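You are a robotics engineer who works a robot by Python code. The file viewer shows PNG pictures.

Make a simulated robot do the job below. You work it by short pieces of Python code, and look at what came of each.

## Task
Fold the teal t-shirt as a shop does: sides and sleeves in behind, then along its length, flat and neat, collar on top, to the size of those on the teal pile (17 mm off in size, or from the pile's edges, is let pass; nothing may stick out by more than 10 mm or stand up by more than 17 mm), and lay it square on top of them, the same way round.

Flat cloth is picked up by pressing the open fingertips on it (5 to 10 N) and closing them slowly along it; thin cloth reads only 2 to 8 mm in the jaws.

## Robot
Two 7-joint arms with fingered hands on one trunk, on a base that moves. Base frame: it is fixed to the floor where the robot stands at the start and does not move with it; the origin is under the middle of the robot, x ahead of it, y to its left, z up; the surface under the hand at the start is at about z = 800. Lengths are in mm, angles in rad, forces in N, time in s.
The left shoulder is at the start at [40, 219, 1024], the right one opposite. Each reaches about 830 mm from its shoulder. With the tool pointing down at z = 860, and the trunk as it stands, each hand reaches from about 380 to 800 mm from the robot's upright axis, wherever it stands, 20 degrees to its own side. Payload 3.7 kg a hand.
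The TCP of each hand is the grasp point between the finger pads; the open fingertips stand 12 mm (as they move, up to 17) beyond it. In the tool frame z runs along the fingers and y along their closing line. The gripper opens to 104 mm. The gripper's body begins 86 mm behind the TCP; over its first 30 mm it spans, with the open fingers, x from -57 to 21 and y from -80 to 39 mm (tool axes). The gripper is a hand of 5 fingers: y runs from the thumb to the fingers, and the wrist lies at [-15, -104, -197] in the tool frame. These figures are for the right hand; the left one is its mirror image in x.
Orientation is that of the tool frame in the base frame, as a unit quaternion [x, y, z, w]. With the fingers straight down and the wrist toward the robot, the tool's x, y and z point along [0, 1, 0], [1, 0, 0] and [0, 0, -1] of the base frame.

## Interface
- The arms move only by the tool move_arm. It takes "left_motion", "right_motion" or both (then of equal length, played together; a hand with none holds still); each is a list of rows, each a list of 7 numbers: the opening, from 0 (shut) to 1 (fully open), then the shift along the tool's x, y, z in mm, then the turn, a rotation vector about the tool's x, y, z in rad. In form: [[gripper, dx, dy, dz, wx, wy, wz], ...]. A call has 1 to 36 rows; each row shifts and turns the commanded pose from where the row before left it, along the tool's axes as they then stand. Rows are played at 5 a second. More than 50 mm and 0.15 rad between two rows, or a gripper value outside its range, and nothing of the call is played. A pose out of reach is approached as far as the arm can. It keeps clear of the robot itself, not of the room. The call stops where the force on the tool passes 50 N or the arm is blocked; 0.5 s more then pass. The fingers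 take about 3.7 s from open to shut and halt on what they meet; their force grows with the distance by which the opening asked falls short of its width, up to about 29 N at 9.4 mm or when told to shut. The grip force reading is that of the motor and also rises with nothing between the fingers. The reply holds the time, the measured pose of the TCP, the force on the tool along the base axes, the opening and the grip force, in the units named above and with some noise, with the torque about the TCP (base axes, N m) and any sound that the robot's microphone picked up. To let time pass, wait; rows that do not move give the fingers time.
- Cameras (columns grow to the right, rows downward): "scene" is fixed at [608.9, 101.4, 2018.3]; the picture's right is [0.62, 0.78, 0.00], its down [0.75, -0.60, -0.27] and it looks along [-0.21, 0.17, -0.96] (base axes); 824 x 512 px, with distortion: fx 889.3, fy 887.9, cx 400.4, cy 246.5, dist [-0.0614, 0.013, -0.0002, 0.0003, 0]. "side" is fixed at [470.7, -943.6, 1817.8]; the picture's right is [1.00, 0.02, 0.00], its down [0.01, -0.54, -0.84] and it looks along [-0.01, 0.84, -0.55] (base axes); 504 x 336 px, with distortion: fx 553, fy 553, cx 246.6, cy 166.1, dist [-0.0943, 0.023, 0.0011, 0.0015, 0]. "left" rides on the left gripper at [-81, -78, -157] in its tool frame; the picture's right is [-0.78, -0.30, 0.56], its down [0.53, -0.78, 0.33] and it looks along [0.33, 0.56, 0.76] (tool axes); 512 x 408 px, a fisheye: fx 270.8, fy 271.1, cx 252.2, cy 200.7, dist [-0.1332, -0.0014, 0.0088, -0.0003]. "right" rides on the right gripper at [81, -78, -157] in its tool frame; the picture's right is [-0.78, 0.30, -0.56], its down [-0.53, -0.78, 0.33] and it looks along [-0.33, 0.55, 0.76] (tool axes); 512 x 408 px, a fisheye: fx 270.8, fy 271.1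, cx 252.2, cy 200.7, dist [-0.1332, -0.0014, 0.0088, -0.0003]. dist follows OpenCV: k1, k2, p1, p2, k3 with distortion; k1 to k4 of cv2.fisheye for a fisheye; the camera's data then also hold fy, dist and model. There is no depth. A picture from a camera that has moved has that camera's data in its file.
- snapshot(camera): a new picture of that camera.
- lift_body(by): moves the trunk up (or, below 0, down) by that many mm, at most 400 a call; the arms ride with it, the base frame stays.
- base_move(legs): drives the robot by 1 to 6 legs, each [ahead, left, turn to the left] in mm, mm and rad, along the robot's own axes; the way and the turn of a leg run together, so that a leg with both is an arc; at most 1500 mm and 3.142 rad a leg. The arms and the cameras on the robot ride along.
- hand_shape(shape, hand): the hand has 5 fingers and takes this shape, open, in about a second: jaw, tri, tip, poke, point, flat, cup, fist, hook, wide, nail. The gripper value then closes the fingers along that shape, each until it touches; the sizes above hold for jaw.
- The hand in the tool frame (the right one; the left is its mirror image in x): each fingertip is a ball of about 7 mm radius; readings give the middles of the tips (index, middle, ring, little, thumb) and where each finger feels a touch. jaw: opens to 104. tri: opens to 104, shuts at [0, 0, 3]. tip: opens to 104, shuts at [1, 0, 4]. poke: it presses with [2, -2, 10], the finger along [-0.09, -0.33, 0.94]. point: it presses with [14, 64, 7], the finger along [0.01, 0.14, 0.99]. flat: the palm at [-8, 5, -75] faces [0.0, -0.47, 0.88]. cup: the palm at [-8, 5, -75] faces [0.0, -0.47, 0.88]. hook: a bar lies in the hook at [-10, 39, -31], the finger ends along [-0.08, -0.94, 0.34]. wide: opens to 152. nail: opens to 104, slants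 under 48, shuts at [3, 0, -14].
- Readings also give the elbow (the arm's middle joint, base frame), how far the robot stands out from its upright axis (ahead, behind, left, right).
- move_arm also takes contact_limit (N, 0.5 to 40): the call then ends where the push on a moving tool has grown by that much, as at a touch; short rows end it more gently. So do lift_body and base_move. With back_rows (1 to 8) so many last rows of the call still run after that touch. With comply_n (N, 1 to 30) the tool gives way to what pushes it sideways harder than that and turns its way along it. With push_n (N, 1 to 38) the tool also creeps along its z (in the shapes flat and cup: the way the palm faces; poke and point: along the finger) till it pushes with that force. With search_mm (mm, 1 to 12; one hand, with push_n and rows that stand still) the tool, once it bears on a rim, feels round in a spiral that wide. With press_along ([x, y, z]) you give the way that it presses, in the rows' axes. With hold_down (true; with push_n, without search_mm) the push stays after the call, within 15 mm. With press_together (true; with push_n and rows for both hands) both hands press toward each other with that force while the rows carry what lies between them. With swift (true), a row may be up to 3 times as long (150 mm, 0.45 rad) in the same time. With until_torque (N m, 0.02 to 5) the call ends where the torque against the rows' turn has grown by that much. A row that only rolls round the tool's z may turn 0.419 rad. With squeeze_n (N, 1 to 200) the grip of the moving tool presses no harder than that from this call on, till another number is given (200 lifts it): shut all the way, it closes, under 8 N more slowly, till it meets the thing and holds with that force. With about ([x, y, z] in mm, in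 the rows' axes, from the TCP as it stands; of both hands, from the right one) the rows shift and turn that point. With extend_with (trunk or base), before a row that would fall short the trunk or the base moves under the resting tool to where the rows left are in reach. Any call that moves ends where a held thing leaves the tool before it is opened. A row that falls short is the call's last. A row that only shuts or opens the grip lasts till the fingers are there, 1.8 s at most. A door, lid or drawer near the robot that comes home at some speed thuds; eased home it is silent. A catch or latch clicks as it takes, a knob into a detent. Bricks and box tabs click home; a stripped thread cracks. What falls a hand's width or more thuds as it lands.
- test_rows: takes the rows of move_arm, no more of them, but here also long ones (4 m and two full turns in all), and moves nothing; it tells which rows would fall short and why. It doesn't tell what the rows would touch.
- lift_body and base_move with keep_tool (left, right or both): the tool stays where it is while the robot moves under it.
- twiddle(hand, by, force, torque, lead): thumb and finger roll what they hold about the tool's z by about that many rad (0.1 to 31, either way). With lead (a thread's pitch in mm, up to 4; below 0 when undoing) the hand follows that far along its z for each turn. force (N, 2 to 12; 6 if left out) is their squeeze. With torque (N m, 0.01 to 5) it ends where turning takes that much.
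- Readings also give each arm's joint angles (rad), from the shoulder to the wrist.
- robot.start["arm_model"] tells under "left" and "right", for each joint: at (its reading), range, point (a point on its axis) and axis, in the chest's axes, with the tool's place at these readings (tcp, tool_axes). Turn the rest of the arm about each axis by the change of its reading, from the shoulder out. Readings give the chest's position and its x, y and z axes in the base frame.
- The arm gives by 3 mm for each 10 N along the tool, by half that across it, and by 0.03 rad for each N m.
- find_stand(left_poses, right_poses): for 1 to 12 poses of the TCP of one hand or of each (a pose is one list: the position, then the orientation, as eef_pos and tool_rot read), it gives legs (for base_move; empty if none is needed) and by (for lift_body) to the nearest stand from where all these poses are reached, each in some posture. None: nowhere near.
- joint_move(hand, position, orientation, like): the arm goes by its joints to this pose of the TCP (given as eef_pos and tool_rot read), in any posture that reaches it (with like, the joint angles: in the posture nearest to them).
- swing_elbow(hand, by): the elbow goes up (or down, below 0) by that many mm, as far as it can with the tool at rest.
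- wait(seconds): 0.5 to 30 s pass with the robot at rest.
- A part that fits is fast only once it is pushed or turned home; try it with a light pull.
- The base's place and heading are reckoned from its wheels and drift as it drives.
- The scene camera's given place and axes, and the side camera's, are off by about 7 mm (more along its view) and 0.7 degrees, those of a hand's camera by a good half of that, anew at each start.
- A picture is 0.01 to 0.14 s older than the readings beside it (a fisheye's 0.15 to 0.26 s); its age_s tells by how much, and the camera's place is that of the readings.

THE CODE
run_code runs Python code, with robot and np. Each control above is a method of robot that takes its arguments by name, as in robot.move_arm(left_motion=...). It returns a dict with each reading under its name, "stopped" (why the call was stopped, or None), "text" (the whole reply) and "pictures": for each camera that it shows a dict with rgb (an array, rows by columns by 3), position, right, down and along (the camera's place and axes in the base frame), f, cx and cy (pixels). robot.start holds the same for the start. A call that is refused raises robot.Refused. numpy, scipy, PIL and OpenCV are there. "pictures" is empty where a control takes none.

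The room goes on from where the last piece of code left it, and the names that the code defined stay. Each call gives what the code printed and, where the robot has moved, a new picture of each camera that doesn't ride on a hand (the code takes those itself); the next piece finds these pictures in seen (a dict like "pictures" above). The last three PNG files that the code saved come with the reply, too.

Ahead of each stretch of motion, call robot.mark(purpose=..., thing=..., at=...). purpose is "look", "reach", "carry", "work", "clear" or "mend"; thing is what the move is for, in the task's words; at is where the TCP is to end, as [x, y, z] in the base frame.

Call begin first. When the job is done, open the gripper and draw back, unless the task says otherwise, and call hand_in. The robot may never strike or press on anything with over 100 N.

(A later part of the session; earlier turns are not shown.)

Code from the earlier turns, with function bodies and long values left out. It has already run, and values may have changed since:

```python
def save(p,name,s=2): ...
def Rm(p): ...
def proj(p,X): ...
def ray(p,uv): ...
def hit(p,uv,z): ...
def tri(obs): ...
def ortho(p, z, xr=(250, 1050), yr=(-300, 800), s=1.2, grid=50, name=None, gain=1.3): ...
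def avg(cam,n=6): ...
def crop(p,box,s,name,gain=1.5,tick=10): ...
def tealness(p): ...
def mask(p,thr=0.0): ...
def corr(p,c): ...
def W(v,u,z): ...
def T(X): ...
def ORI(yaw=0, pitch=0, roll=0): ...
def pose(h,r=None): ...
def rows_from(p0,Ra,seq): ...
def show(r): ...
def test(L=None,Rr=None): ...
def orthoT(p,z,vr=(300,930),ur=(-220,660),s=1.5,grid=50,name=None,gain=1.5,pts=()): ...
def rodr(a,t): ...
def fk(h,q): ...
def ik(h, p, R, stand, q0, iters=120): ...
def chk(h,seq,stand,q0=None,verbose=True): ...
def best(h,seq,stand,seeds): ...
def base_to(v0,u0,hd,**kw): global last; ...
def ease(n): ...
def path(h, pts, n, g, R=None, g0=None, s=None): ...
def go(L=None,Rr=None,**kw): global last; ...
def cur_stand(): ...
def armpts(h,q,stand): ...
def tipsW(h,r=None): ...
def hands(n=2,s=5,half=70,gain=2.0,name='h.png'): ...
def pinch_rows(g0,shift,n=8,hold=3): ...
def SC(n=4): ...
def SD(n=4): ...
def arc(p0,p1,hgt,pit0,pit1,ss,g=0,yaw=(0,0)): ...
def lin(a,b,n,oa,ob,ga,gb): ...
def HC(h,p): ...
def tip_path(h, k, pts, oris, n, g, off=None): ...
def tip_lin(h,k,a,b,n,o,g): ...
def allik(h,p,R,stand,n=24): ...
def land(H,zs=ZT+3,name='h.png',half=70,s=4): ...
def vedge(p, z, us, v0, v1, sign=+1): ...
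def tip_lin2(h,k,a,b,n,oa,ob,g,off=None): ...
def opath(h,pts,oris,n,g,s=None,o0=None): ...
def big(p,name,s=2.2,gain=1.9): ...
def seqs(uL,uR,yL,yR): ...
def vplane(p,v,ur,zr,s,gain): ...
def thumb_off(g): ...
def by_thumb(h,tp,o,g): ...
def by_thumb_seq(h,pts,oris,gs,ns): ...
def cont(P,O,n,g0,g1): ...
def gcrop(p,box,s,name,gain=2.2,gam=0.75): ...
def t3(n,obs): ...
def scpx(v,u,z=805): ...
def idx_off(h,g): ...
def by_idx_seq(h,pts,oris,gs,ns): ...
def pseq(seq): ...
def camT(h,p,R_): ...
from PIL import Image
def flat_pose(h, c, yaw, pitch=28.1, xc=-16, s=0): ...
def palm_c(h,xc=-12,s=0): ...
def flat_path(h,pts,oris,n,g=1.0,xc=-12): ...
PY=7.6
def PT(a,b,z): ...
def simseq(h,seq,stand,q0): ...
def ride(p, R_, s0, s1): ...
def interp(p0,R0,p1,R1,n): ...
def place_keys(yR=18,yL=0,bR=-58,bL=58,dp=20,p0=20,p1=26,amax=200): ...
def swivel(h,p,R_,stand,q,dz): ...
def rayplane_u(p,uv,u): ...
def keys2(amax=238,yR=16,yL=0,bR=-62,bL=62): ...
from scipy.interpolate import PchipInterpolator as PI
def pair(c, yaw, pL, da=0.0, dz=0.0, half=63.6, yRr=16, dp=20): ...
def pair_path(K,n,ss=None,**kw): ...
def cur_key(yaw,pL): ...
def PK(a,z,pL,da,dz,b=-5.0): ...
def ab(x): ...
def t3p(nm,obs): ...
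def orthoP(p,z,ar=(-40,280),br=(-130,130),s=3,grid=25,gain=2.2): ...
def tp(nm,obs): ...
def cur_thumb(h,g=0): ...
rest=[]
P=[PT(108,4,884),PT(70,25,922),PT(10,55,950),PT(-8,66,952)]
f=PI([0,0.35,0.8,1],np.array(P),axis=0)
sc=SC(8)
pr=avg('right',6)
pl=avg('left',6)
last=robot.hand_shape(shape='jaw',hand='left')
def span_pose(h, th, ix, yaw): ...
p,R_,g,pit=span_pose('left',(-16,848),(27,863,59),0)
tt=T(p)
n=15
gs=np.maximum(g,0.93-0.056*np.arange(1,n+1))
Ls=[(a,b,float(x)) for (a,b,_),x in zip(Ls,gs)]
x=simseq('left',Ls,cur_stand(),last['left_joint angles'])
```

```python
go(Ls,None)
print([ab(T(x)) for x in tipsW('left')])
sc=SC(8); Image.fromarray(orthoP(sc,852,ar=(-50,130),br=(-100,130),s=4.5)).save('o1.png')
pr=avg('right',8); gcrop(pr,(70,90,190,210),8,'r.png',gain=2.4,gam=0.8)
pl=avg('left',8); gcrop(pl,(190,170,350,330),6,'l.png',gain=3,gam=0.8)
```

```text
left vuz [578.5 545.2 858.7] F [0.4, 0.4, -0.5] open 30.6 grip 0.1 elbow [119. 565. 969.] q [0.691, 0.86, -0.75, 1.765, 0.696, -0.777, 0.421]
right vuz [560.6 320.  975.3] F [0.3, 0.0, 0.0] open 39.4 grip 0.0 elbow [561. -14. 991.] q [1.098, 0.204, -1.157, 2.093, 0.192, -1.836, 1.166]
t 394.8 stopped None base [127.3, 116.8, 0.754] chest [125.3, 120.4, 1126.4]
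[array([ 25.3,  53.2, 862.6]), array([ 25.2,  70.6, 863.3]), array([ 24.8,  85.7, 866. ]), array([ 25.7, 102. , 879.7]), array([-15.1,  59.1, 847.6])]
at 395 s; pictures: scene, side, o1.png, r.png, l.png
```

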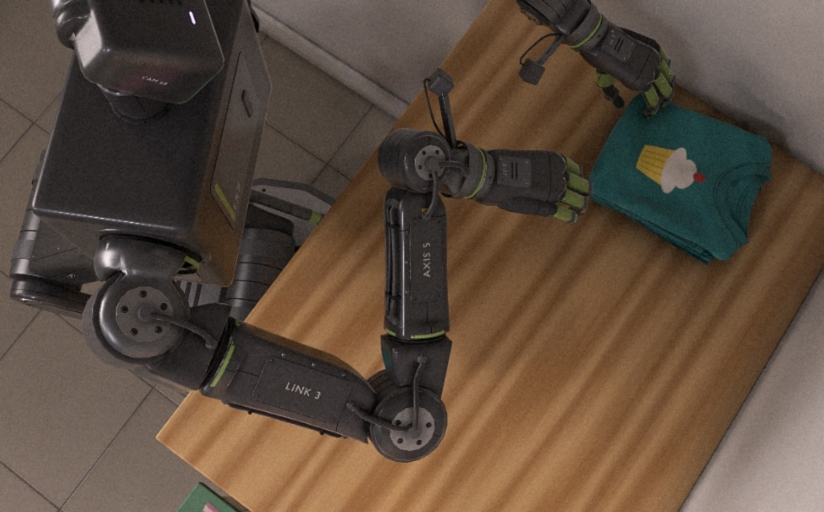

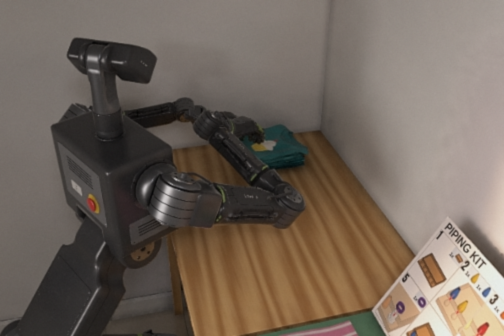

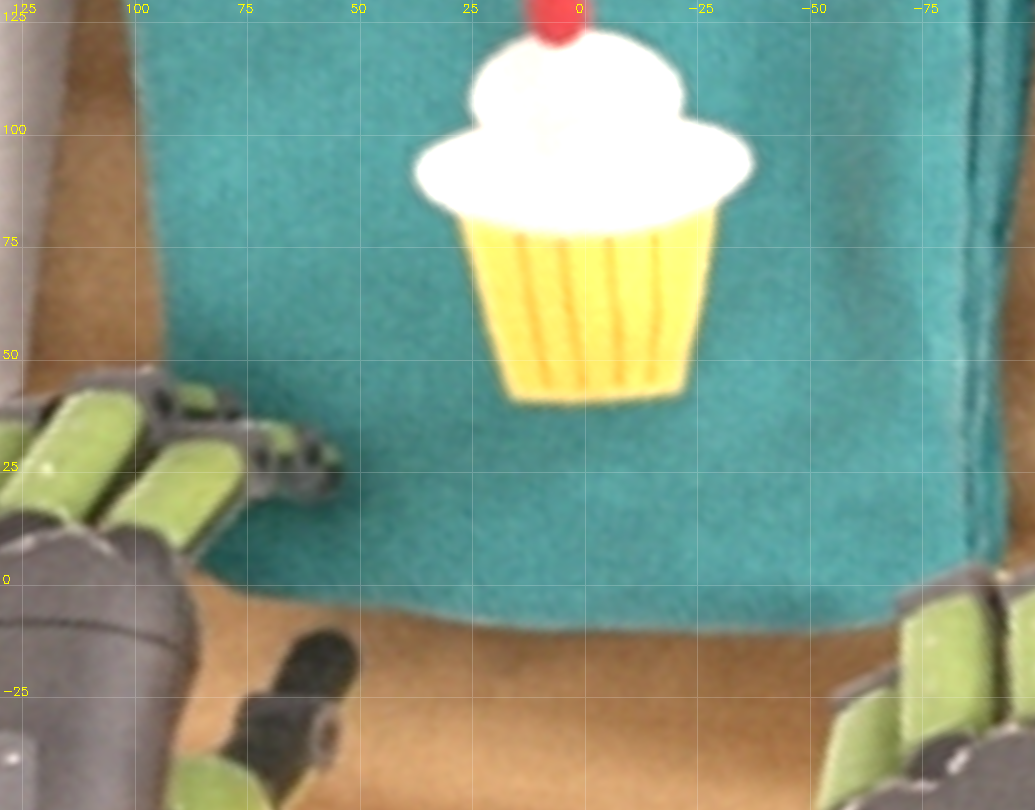

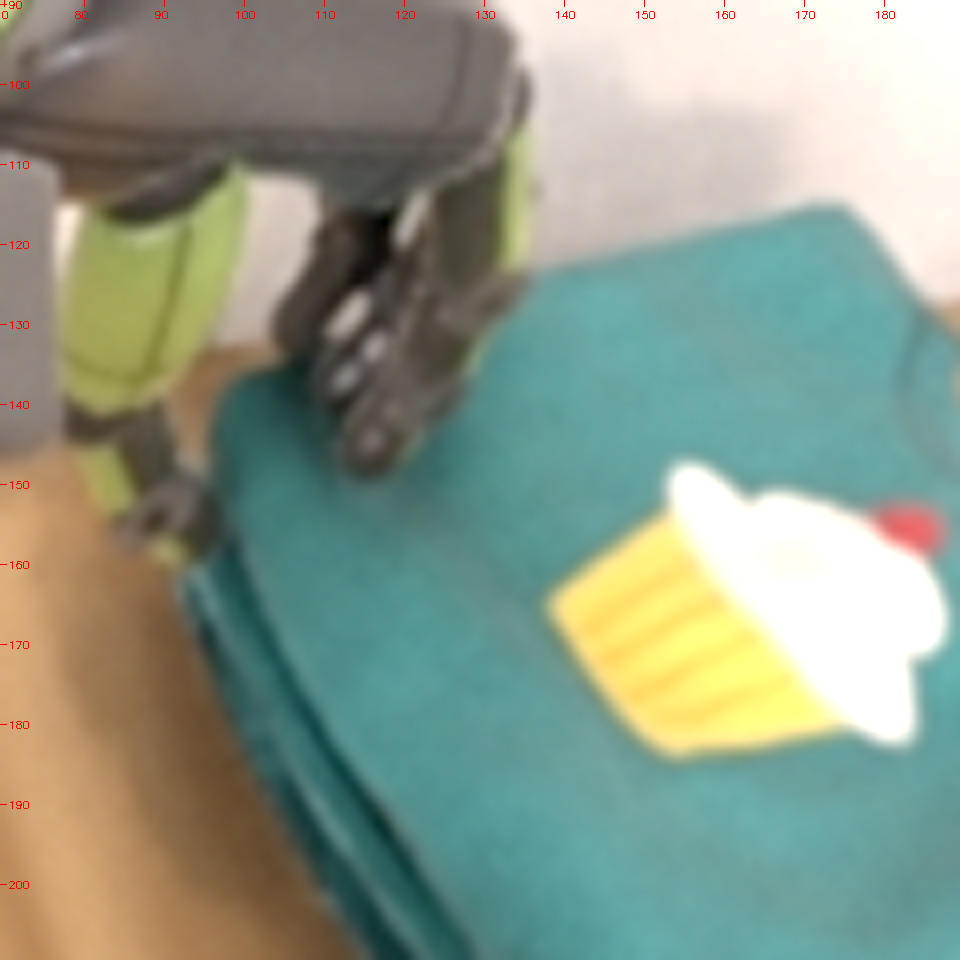

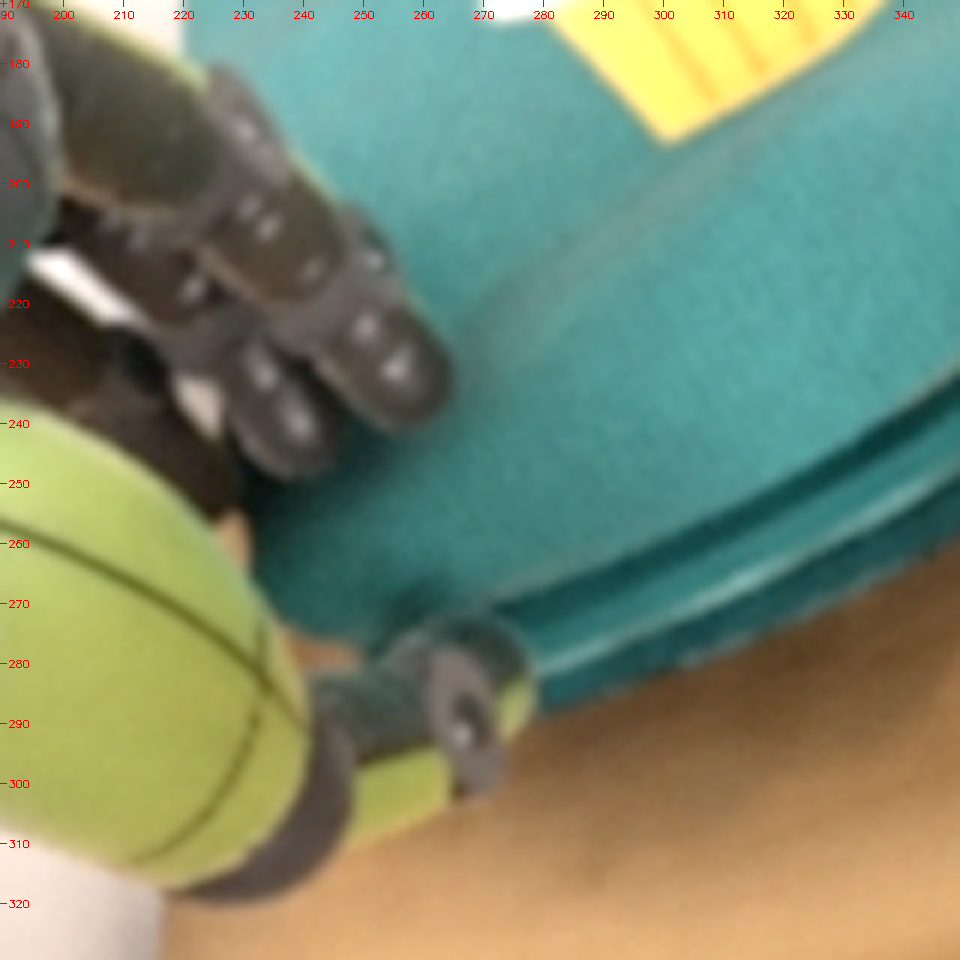

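```python
steps=[((-14,846),(27,859)),((-12,844.5),(27,856)),((-8,844),(27,855.3)),((-3.5,844),(27,855.3)),((1,844),(26.5,855.6)),((5,845),(24.5,855)),((8.5,846.5),(21.7,853.5))]
Ls=[]
for th,ix in steps:
    p,R_,g,pit=span_pose('left',th,ix+(59,),0); Ls.append((p,R_,g if g>0.01 else 0.0)); print(ab(T(p)),round(g,2),round(pit,1))
go(Ls+[Ls[-1]]*3,None,squeeze_n=14)
print([ab(T(x)) for x in tipsW('left')])
sc=SC(8); Image.fromarray(orthoP(sc,852,ar=(-50,130),br=(-100,130),s=4.5)).save('o1.png')
pr=avg('right',8); gcrop(pr,(70,90,190,210),8,'r.png',gain=2.4,gam=0.8)
pl=avg('left',8); gcrop(pl,(190,170,350,330),6,'l.png',gain=3,gam=0.8)
```

```text
[  5.9  59.  855.6] 0.27 19.3
[  7.   59.  853.4] 0.25 18.3
[  8.9  59.  852.8] 0.21 19.9
[ 11.   59.  852.8] 0.17 22.6
[ 12.8  59.  852.8] 0.12 27.1
[ 13.6  59.  853. ] 0.07 30.5
[ 13.8  59.  852.9] 0 32.9
left vuz [588.1 546.2 853.4] F [-0.1, 0.0, 1.0] open 11.2 grip 13.9 elbow [100. 549. 942.] q [0.524, 0.829, -0.654, 1.758, 0.496, -0.525, 0.49]
right vuz [560.6 319.9 975.3] F [0.2, 0.2, 0.0] open 39.4 grip 0.1 elbow [561. -14. 991.] q [1.098, 0.204, -1.157, 2.093, 0.192, -1.834, 1.166]
t 398.1 stopped None base [127.3, 116.8, 0.754] chest [125.0, 120.1, 1126.4]
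[array([ 27.1,  52.6, 857.7]), array([ 26.2,  70.6, 858.8]), array([ 22. ,  85.6, 858.3]), array([ 15.3, 101.7, 868.9]), array([ 10.6,  56.3, 851.3])]
at 398 s; pictures: scene, side, o1.png, r.png, l.png
```

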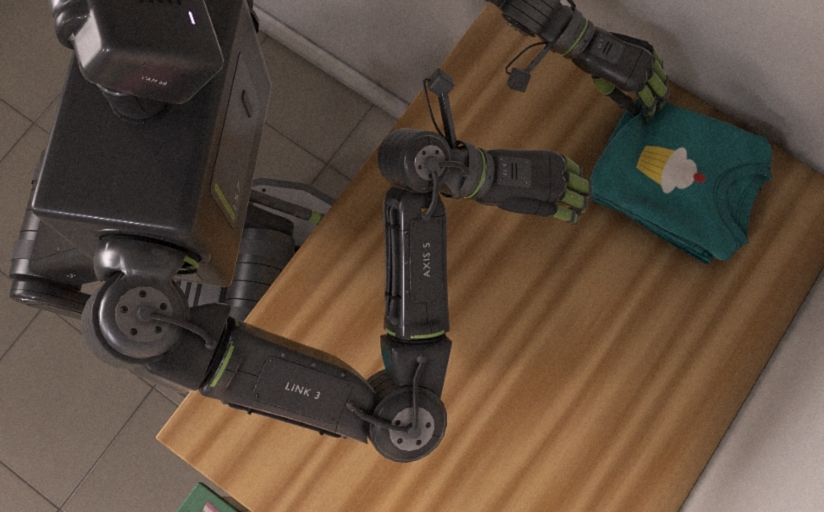

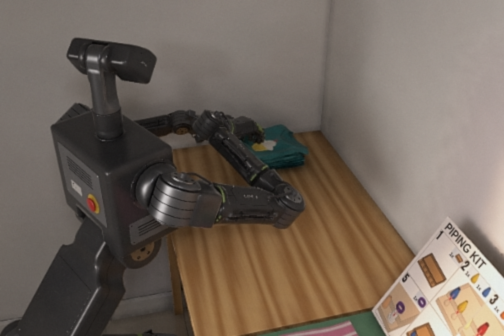

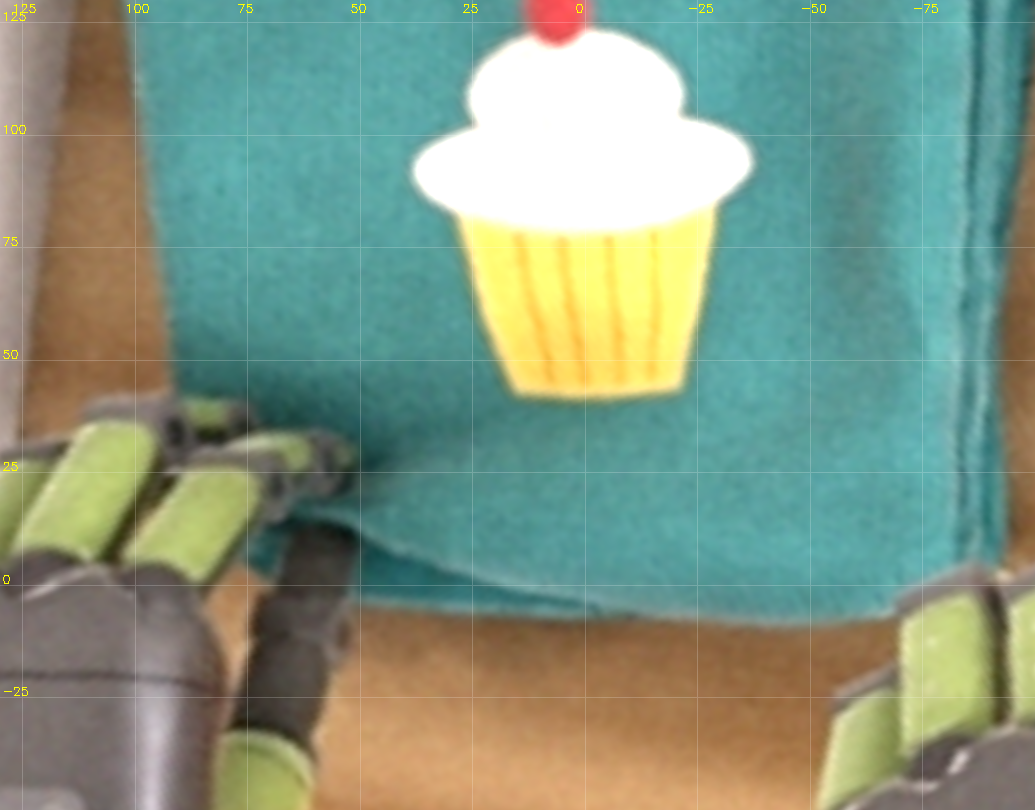

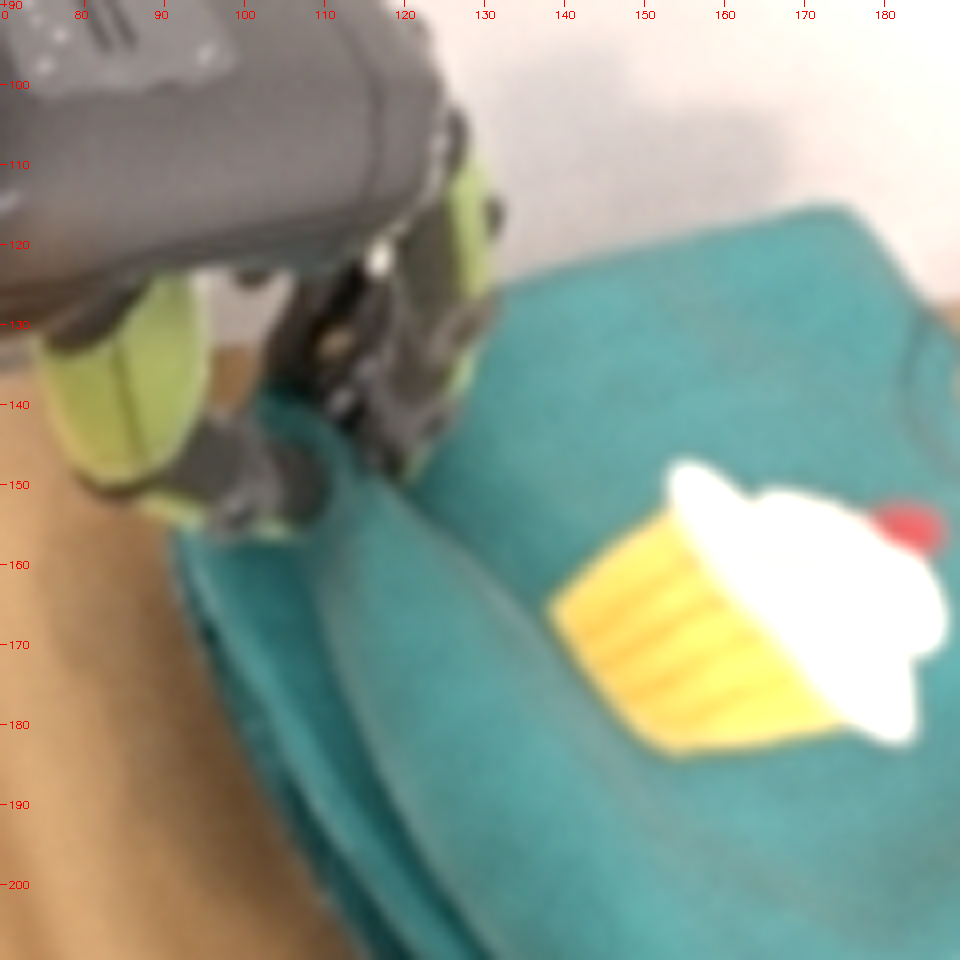

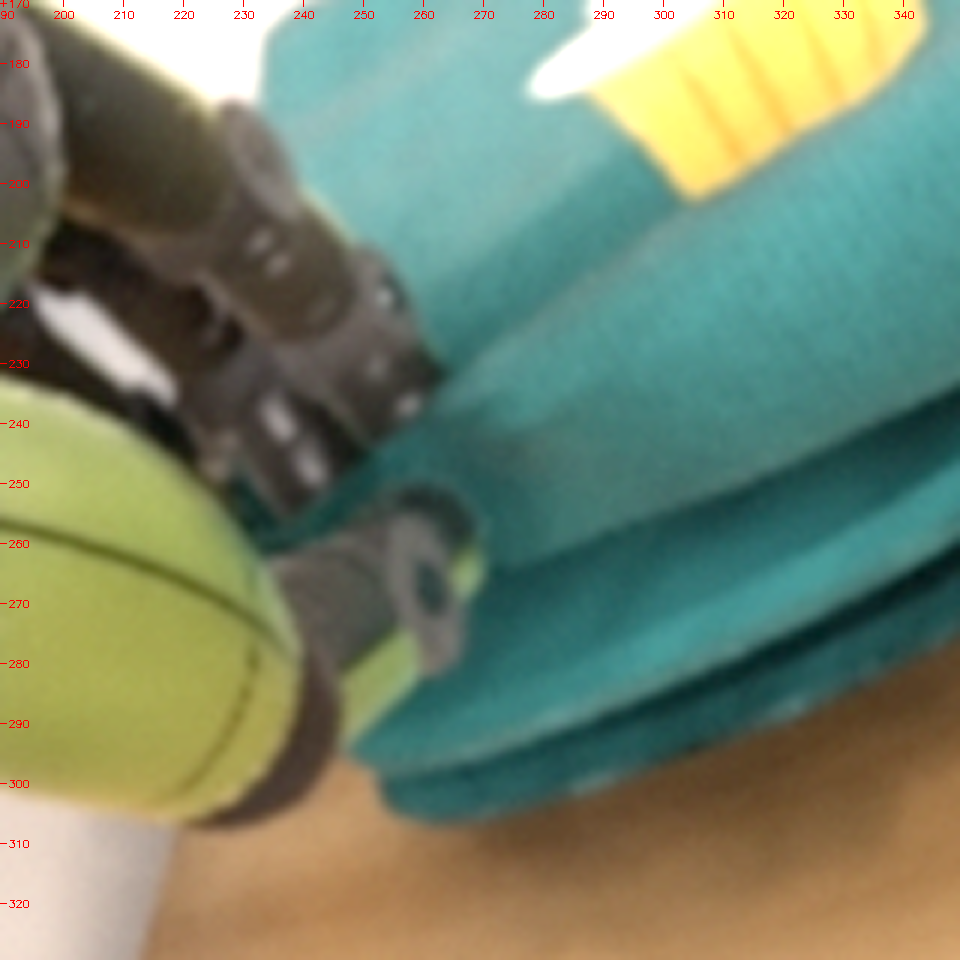

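```python
st=cur_stand(); qL=np.array(last['left_joint angles']); qR=np.array(last['right_joint angles'])
yRr=16
p,R_,g,pit=span_pose('right',(-20,848),(33,863,-65),yRr); print(ab(T(p)),g,pit)
tt=T(p); n=13
Rs=opath('right',[(575,375,930),(tt[0]-2,tt[1]-5,884),tuple(tt)],[(PY+21,20),(PY+17,18),(PY+yRr,pit)],n,g,o0=(PY+26,22))
tl=T(pose('left')[0])
Ls=opath('left',[(tl[0]-2,tl[1],857)],[(PY,46)],6,0.0,o0=(PY,32.9)); Ls+=[Ls[-1]]*(n-6)
print([round(np.linalg.norm(camT('left',*a[:2])-camT('right',*b[:2]))) for a,b in zip(Ls,Rs)])
pc,Rc,_,pc_=span_pose('right',(12,846.5),(25,853.5,-65),yRr)
print('closed',np.round(camT('left',*Ls[-1][:2])-camT('right',pc,Rc)),pc_)
x=simseq('left',Ls,st,qL); y=simseq('right',Rs+[(pc,Rc,0)],st,qR); print(np.round(x[-1][3]),np.round(x[-1][4]),np.round(y[-1][0],2),np.round(y[-1][3]))
for pfar,amax in [(52,235),(56,235),(52,225),(48,225)]:
    K=[PK(16,856,46,0,0),PK(55,902,46,0,0),PK(120,975,48,0,0),PK(190,1035,pfar-1,0,0),PK(amax,1048,pfar,0,0),PK(amax,1010,pfar,0,0),PK(180,995,50,0,0),PK(90,922,48,0,0),PK(20,856,46,0,0)]
    L,Rr2=pair_path(K,30,ss=np.linspace(0,1,30),dp=-20,half=62)
    xx=simseq('left',L,st,x[-1][0]); yy=simseq('right',Rr2,st,y[-1][0])
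    print(pfar,amax,'Lerr',round(max(o[1] for o in xx),1),'Rerr',round(max(o[1] for o in yy),1),'Rq4',round(min(o[0][3] for o in yy),2),'Rq2',round(min(o[0][1] for o in yy),2),'Lelb',round(max(o[3][1] for o in xx)),round(min(o[3][2] for o in xx)),'cam',round(min(np.linalg.norm(camT('left',*a[:2])-camT('right',*b[:2])) for a,b in zip(L,Rr2))))
```

```text
[  6.1 -65.1 858.7] 0.38525398506304964 17.15451671642137
[201, 196, 189, 180, 168, 153, 136, 121, 109, 98, 88, 82, 79]
closed [ -5.   7. -31.] 33.33250779849061
[ 79. 517. 904.] [372. 533. 919.] [ 0.98 -0.04 -1.44  1.44 -0.25 -1.5   1.48] [511.  48. 954.]
52 235 Lerr 0.2 Rerr 0.2 Rq4 0.7 Rq2 -0.13 Lelb 543 898 cam 55
56 235 Lerr 0.2 Rerr 0.2 Rq4 0.78 Rq2 -0.1 Lelb 543 900 cam 55
52 225 Lerr 0.2 Rerr 0.2 Rq4 0.78 Rq2 -0.11 Lelb 543 899 cam 55
48 225 Lerr 0.2 Rerr 0.1 Rq4 0.69 Rq2 -0.15 Lelb 544 899 cam 55
at 398 s; pictures: none, as the robot has not moved
```

```python
robot.mark(purpose='mend',thing='teal t-shirt (re-grip the fold, right corner)',at=list(map(float,p)))
Ls=opath('left',[(tl[0]-2,tl[1],856)],[(PY,48)],7,0.0,o0=(PY,32.9)); Ls+=[Ls[-1]]*(n-7)
go(Ls,Rs)
print([ab(T(x)) for x in tipsW('right')])
sc=SC(8); Image.fromarray(orthoP(sc,852,ar=(-50,130),br=(-120,110),s=4.5)).save('o1.png')
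pr=avg('right',8); gcrop(pr,(150,170,310,330),6,'r.png',gain=3,gam=0.8)
pl=avg('left',8); gcrop(pl,(300,70,480,250),5.5,'l.png',gain=3,gam=0.8)
```

```text
left vuz [586.6 546.5 854.9] F [0.1, 0.2, -0.3] open 8.4 grip 14.1 elbow [ 77. 510. 896.] q [0.288, 0.714, -0.445, 1.733, 0.25, -0.223, 0.51]
right vuz [596.2 422.9 859.2] F [0.2, 0.0, 0.5] open 39.6 grip 0.1 elbow [ 533.   59. 1004.] q [1.166, -0.037, -1.447, 1.438, 0.204, -1.541, 1.461]
t 401.2 stopped None base [127.3, 116.8, 0.754] chest [124.9, 120.5, 1125.7]
[array([ 29.7, -52. , 863.6]), array([ 34.1, -66.6, 863.4]), array([ 38.5, -83.3, 866.5]), array([ 42.5, -98.8, 879.4]), array([-19.5, -71.8, 847.7])]
at 401 s; pictures: scene, side, o1.png, r.png, l.png
```

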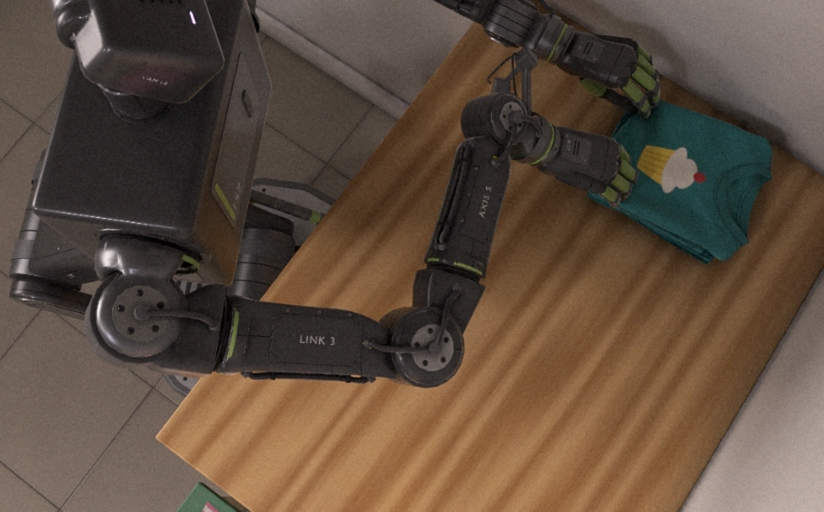

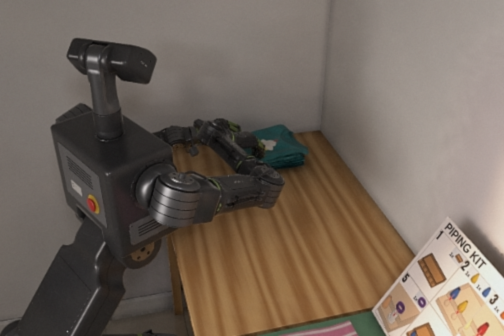

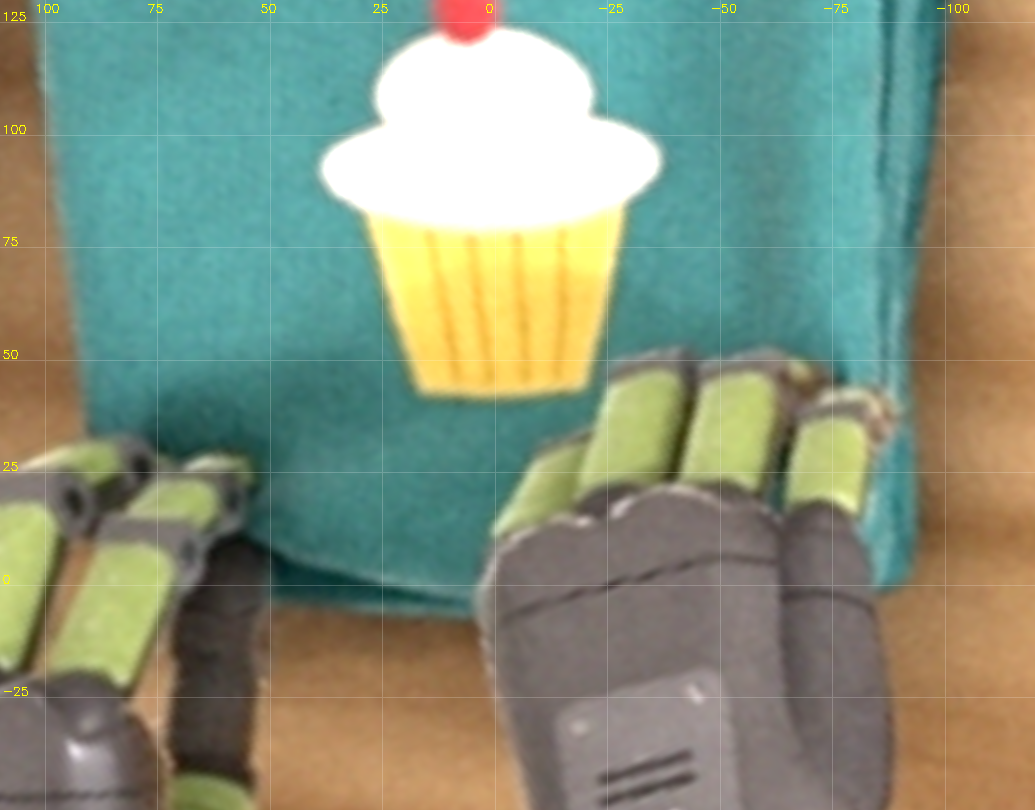

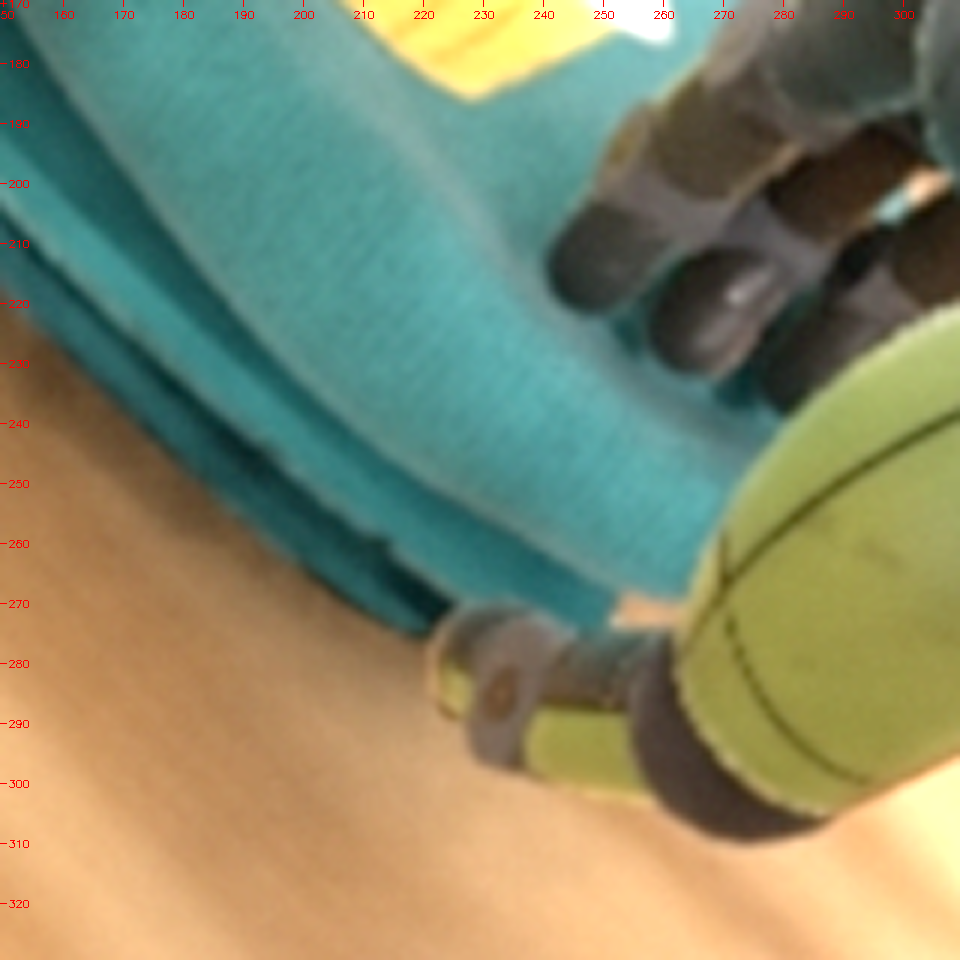

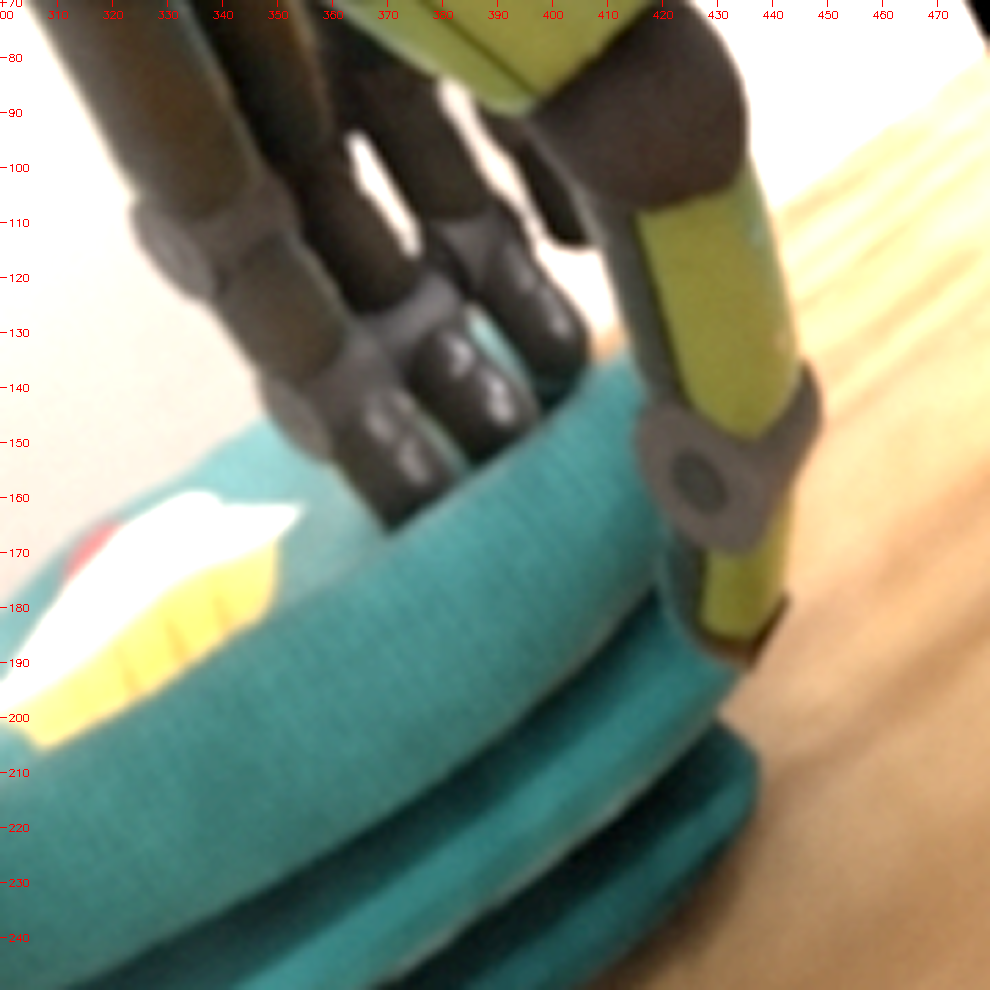

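```python
steps=[((-18,847),(33,860)),((-14,847),(33,857)),((-9.5,847),(33,856)),((-5,847),(33,856)),((-0.5,846.5),(33,856)),((4,846.5),(32.5,856)),((8,847),(31,856)),((11,848),(28,854.8)),((13,849),(26.3,854.7))]
Rs=[]
for th,ix in steps:
    p,R_,g,pit=span_pose('right',th,ix+(-65,),yRr); Rs.append((p,R_,g if g>0.012 else 0.0)); print(ab(T(p)),round(g,2),round(pit,1),round(np.linalg.norm(camT('left',*pose('left'))-camT('right',p,R_))))
go(None,Rs+[Rs[-1]]*3,squeeze_n=14)
print([ab(T(x)) for x in tipsW('right')])
sc=SC(8); Image.fromarray(orthoP(sc,852,ar=(-50,250),br=(-120,120),s=3.2)).save('o1.png')
pr=avg('right',8); big(pr,'r.png',s=2,gain=2.6)
pl=avg('left',8); big(pl,'l.png',s=2,gain=2.6)
```

```text
[  7.1 -65.1 856.7] 0.36 15.7 89
[  9.3 -65.1 855.2] 0.32 13.6 94
[ 11.5 -65.1 854.7] 0.27 13.7 94
[ 13.7 -65.1 854.7] 0.23 15.2 91
[ 15.8 -65.1 854.4] 0.19 18.0 84
[ 17.6 -65.2 854.4] 0.14 20.9 76
[ 18.7 -65.2 854.6] 0.09 24.4 67
[ 18.6 -65.3 854.5] 0.03 25.9 62
[ 18.6 -65.3 854.9] 0 28.3 56
left vuz [586.5 546.2 855.2] F [0.6, -0.1, -0.2] open 8.4 grip 14.2 elbow [ 78. 510. 897.] q [0.288, 0.712, -0.447, 1.73, 0.25, -0.22, 0.51]
right vuz [608.9 423.1 856.5] F [-0.8, -0.1, 4.9] open 3.3 grip 5.2 elbow [ 539.   57. 1012.] q [1.203, -0.021, -1.616, 1.45, 0.068, -1.517, 1.634]
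t 404.1 stopped None base [127.3, 116.8, 0.754] chest [124.5, 120.0, 1126.2]
[array([ 21.5, -57.7, 854.4]), array([ 27.6, -74.9, 854.3]), array([ 26.5, -92. , 856.2]), array([  26.6, -108.3,  867.4]), array([  5.2, -70.2, 844.4])]
at 404 s; pictures: scene, side, o1.png, r.png, l.png
```

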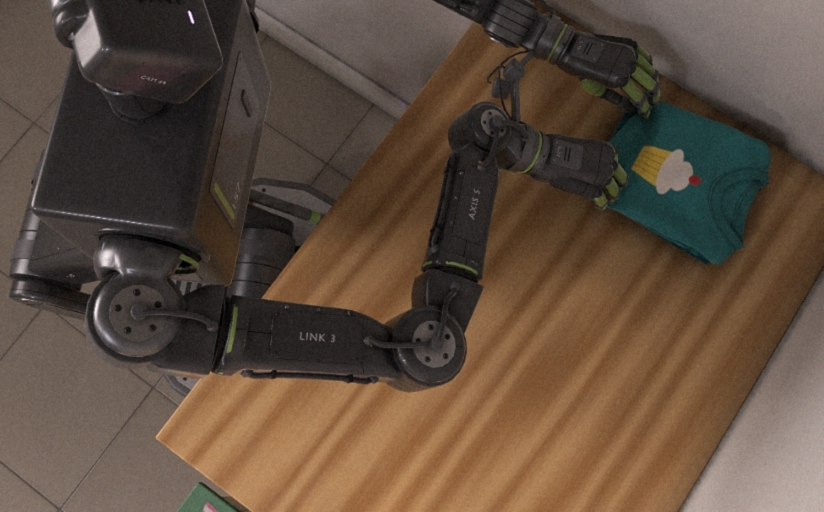

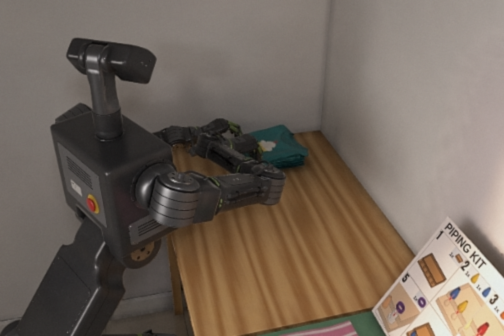

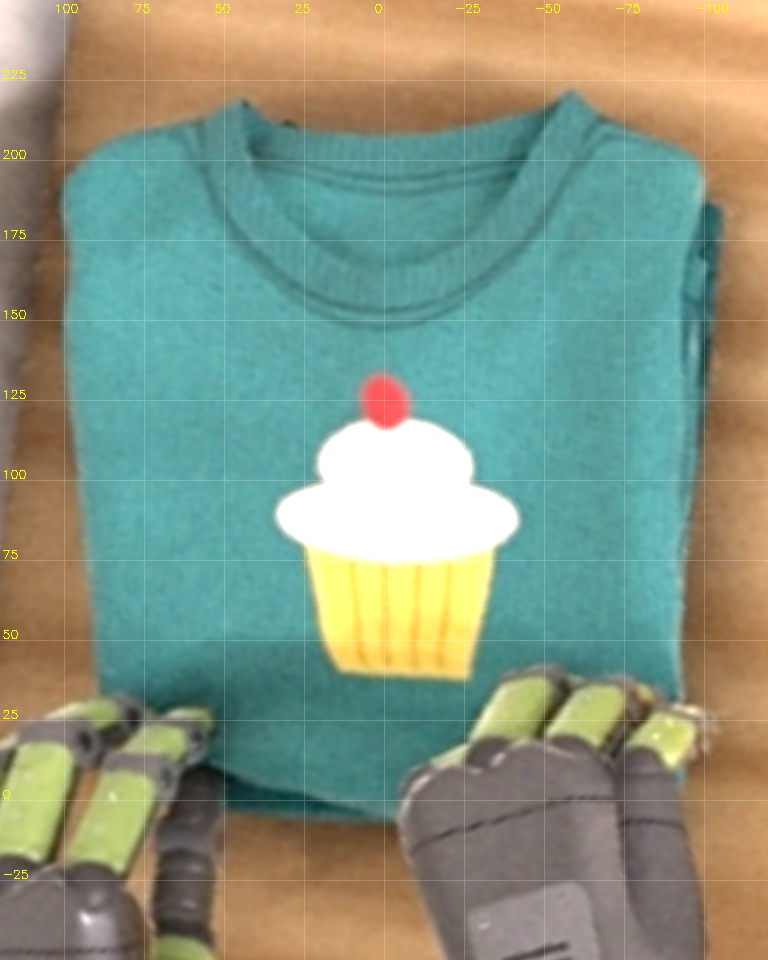

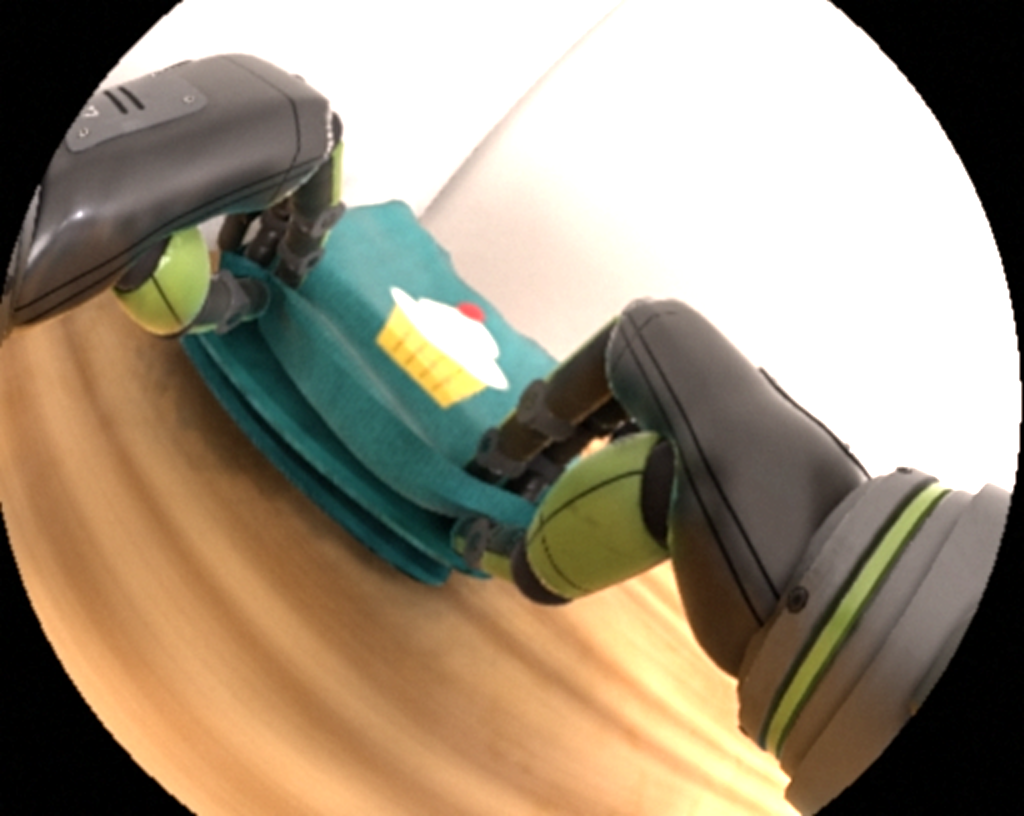

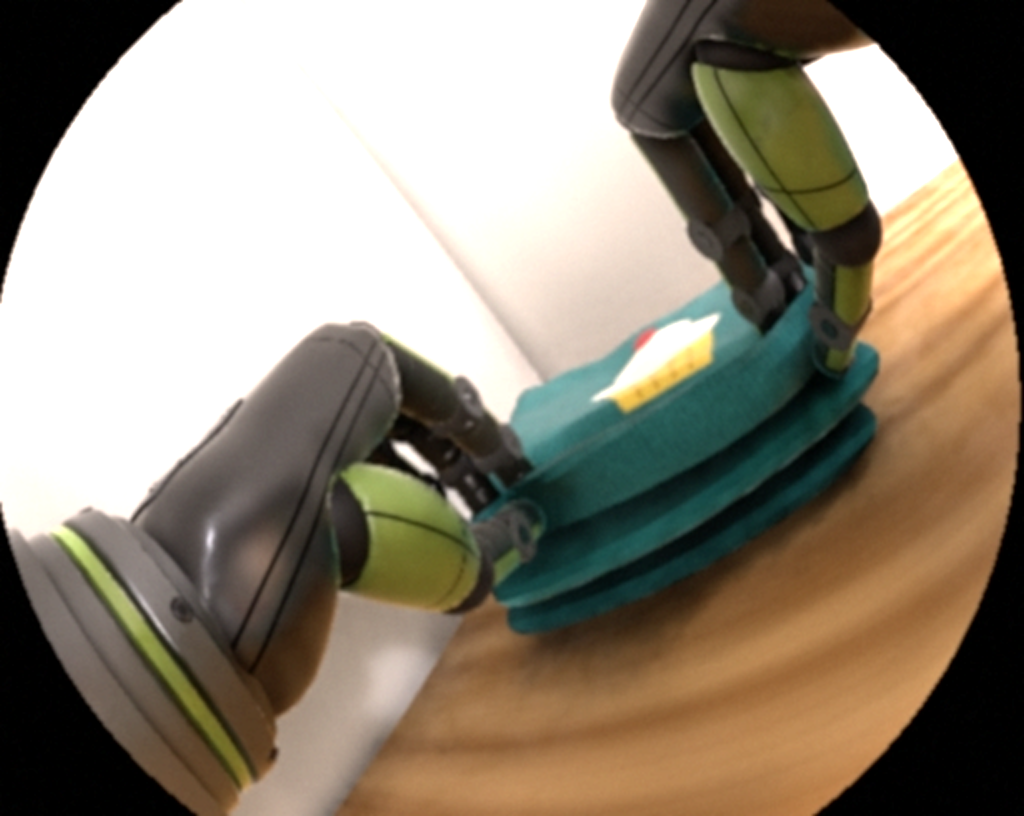

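```python
p0=Rs[-1][0]; R0=ORI(PY+yRr,27)
seq=[(p0+np.array([0,0,dz]),R0,0.0) for dz in (2,4,6,6,6,6)]
go(None,seq,squeeze_n=14)
print([ab(T(x)) for x in tipsW('right')],last['right_fingertips'])
pr=avg('right',8); gcrop(pr,(150,170,310,330),6,'r.png',gain=3,gam=0.8)
pl=avg('left',8); gcrop(pl,(300,70,480,250),5.5,'l.png',gain=3,gam=0.8)
```

```text
left vuz [586.6 546.5 855.1] F [0.2, -0.3, -0.3] open 8.4 grip 13.5 elbow [ 77. 510. 897.] q [0.288, 0.712, -0.447, 1.731, 0.248, -0.222, 0.51]
right vuz [609.4 424.1 859. ] F [0.6, 1.0, 2.3] open 0.0 grip 14.5 elbow [ 539.   57. 1014.] q [1.208, -0.024, -1.602, 1.447, 0.091, -1.518, 1.614]
t 405.9 stopped None base [127.3, 116.8, 0.754] chest [124.9, 120.5, 1126.2]
[array([ 19.9, -58.5, 855.8]), array([ 27. , -72.7, 857.2]), array([ 27.7, -90.3, 858.6]), array([  27.3, -107.3,  870.1]), array([  6.4, -68.9, 848.4])] [[6.0, 0.9, 4.0], [-9.7, 4.1, 4.1], [-26.8, 1.0, 1.0], [-43.0, 1.7, -11.5], [-0.3, -16.6, 3.4]]
at 406 s; pictures: scene, side, r.png, l.png
```

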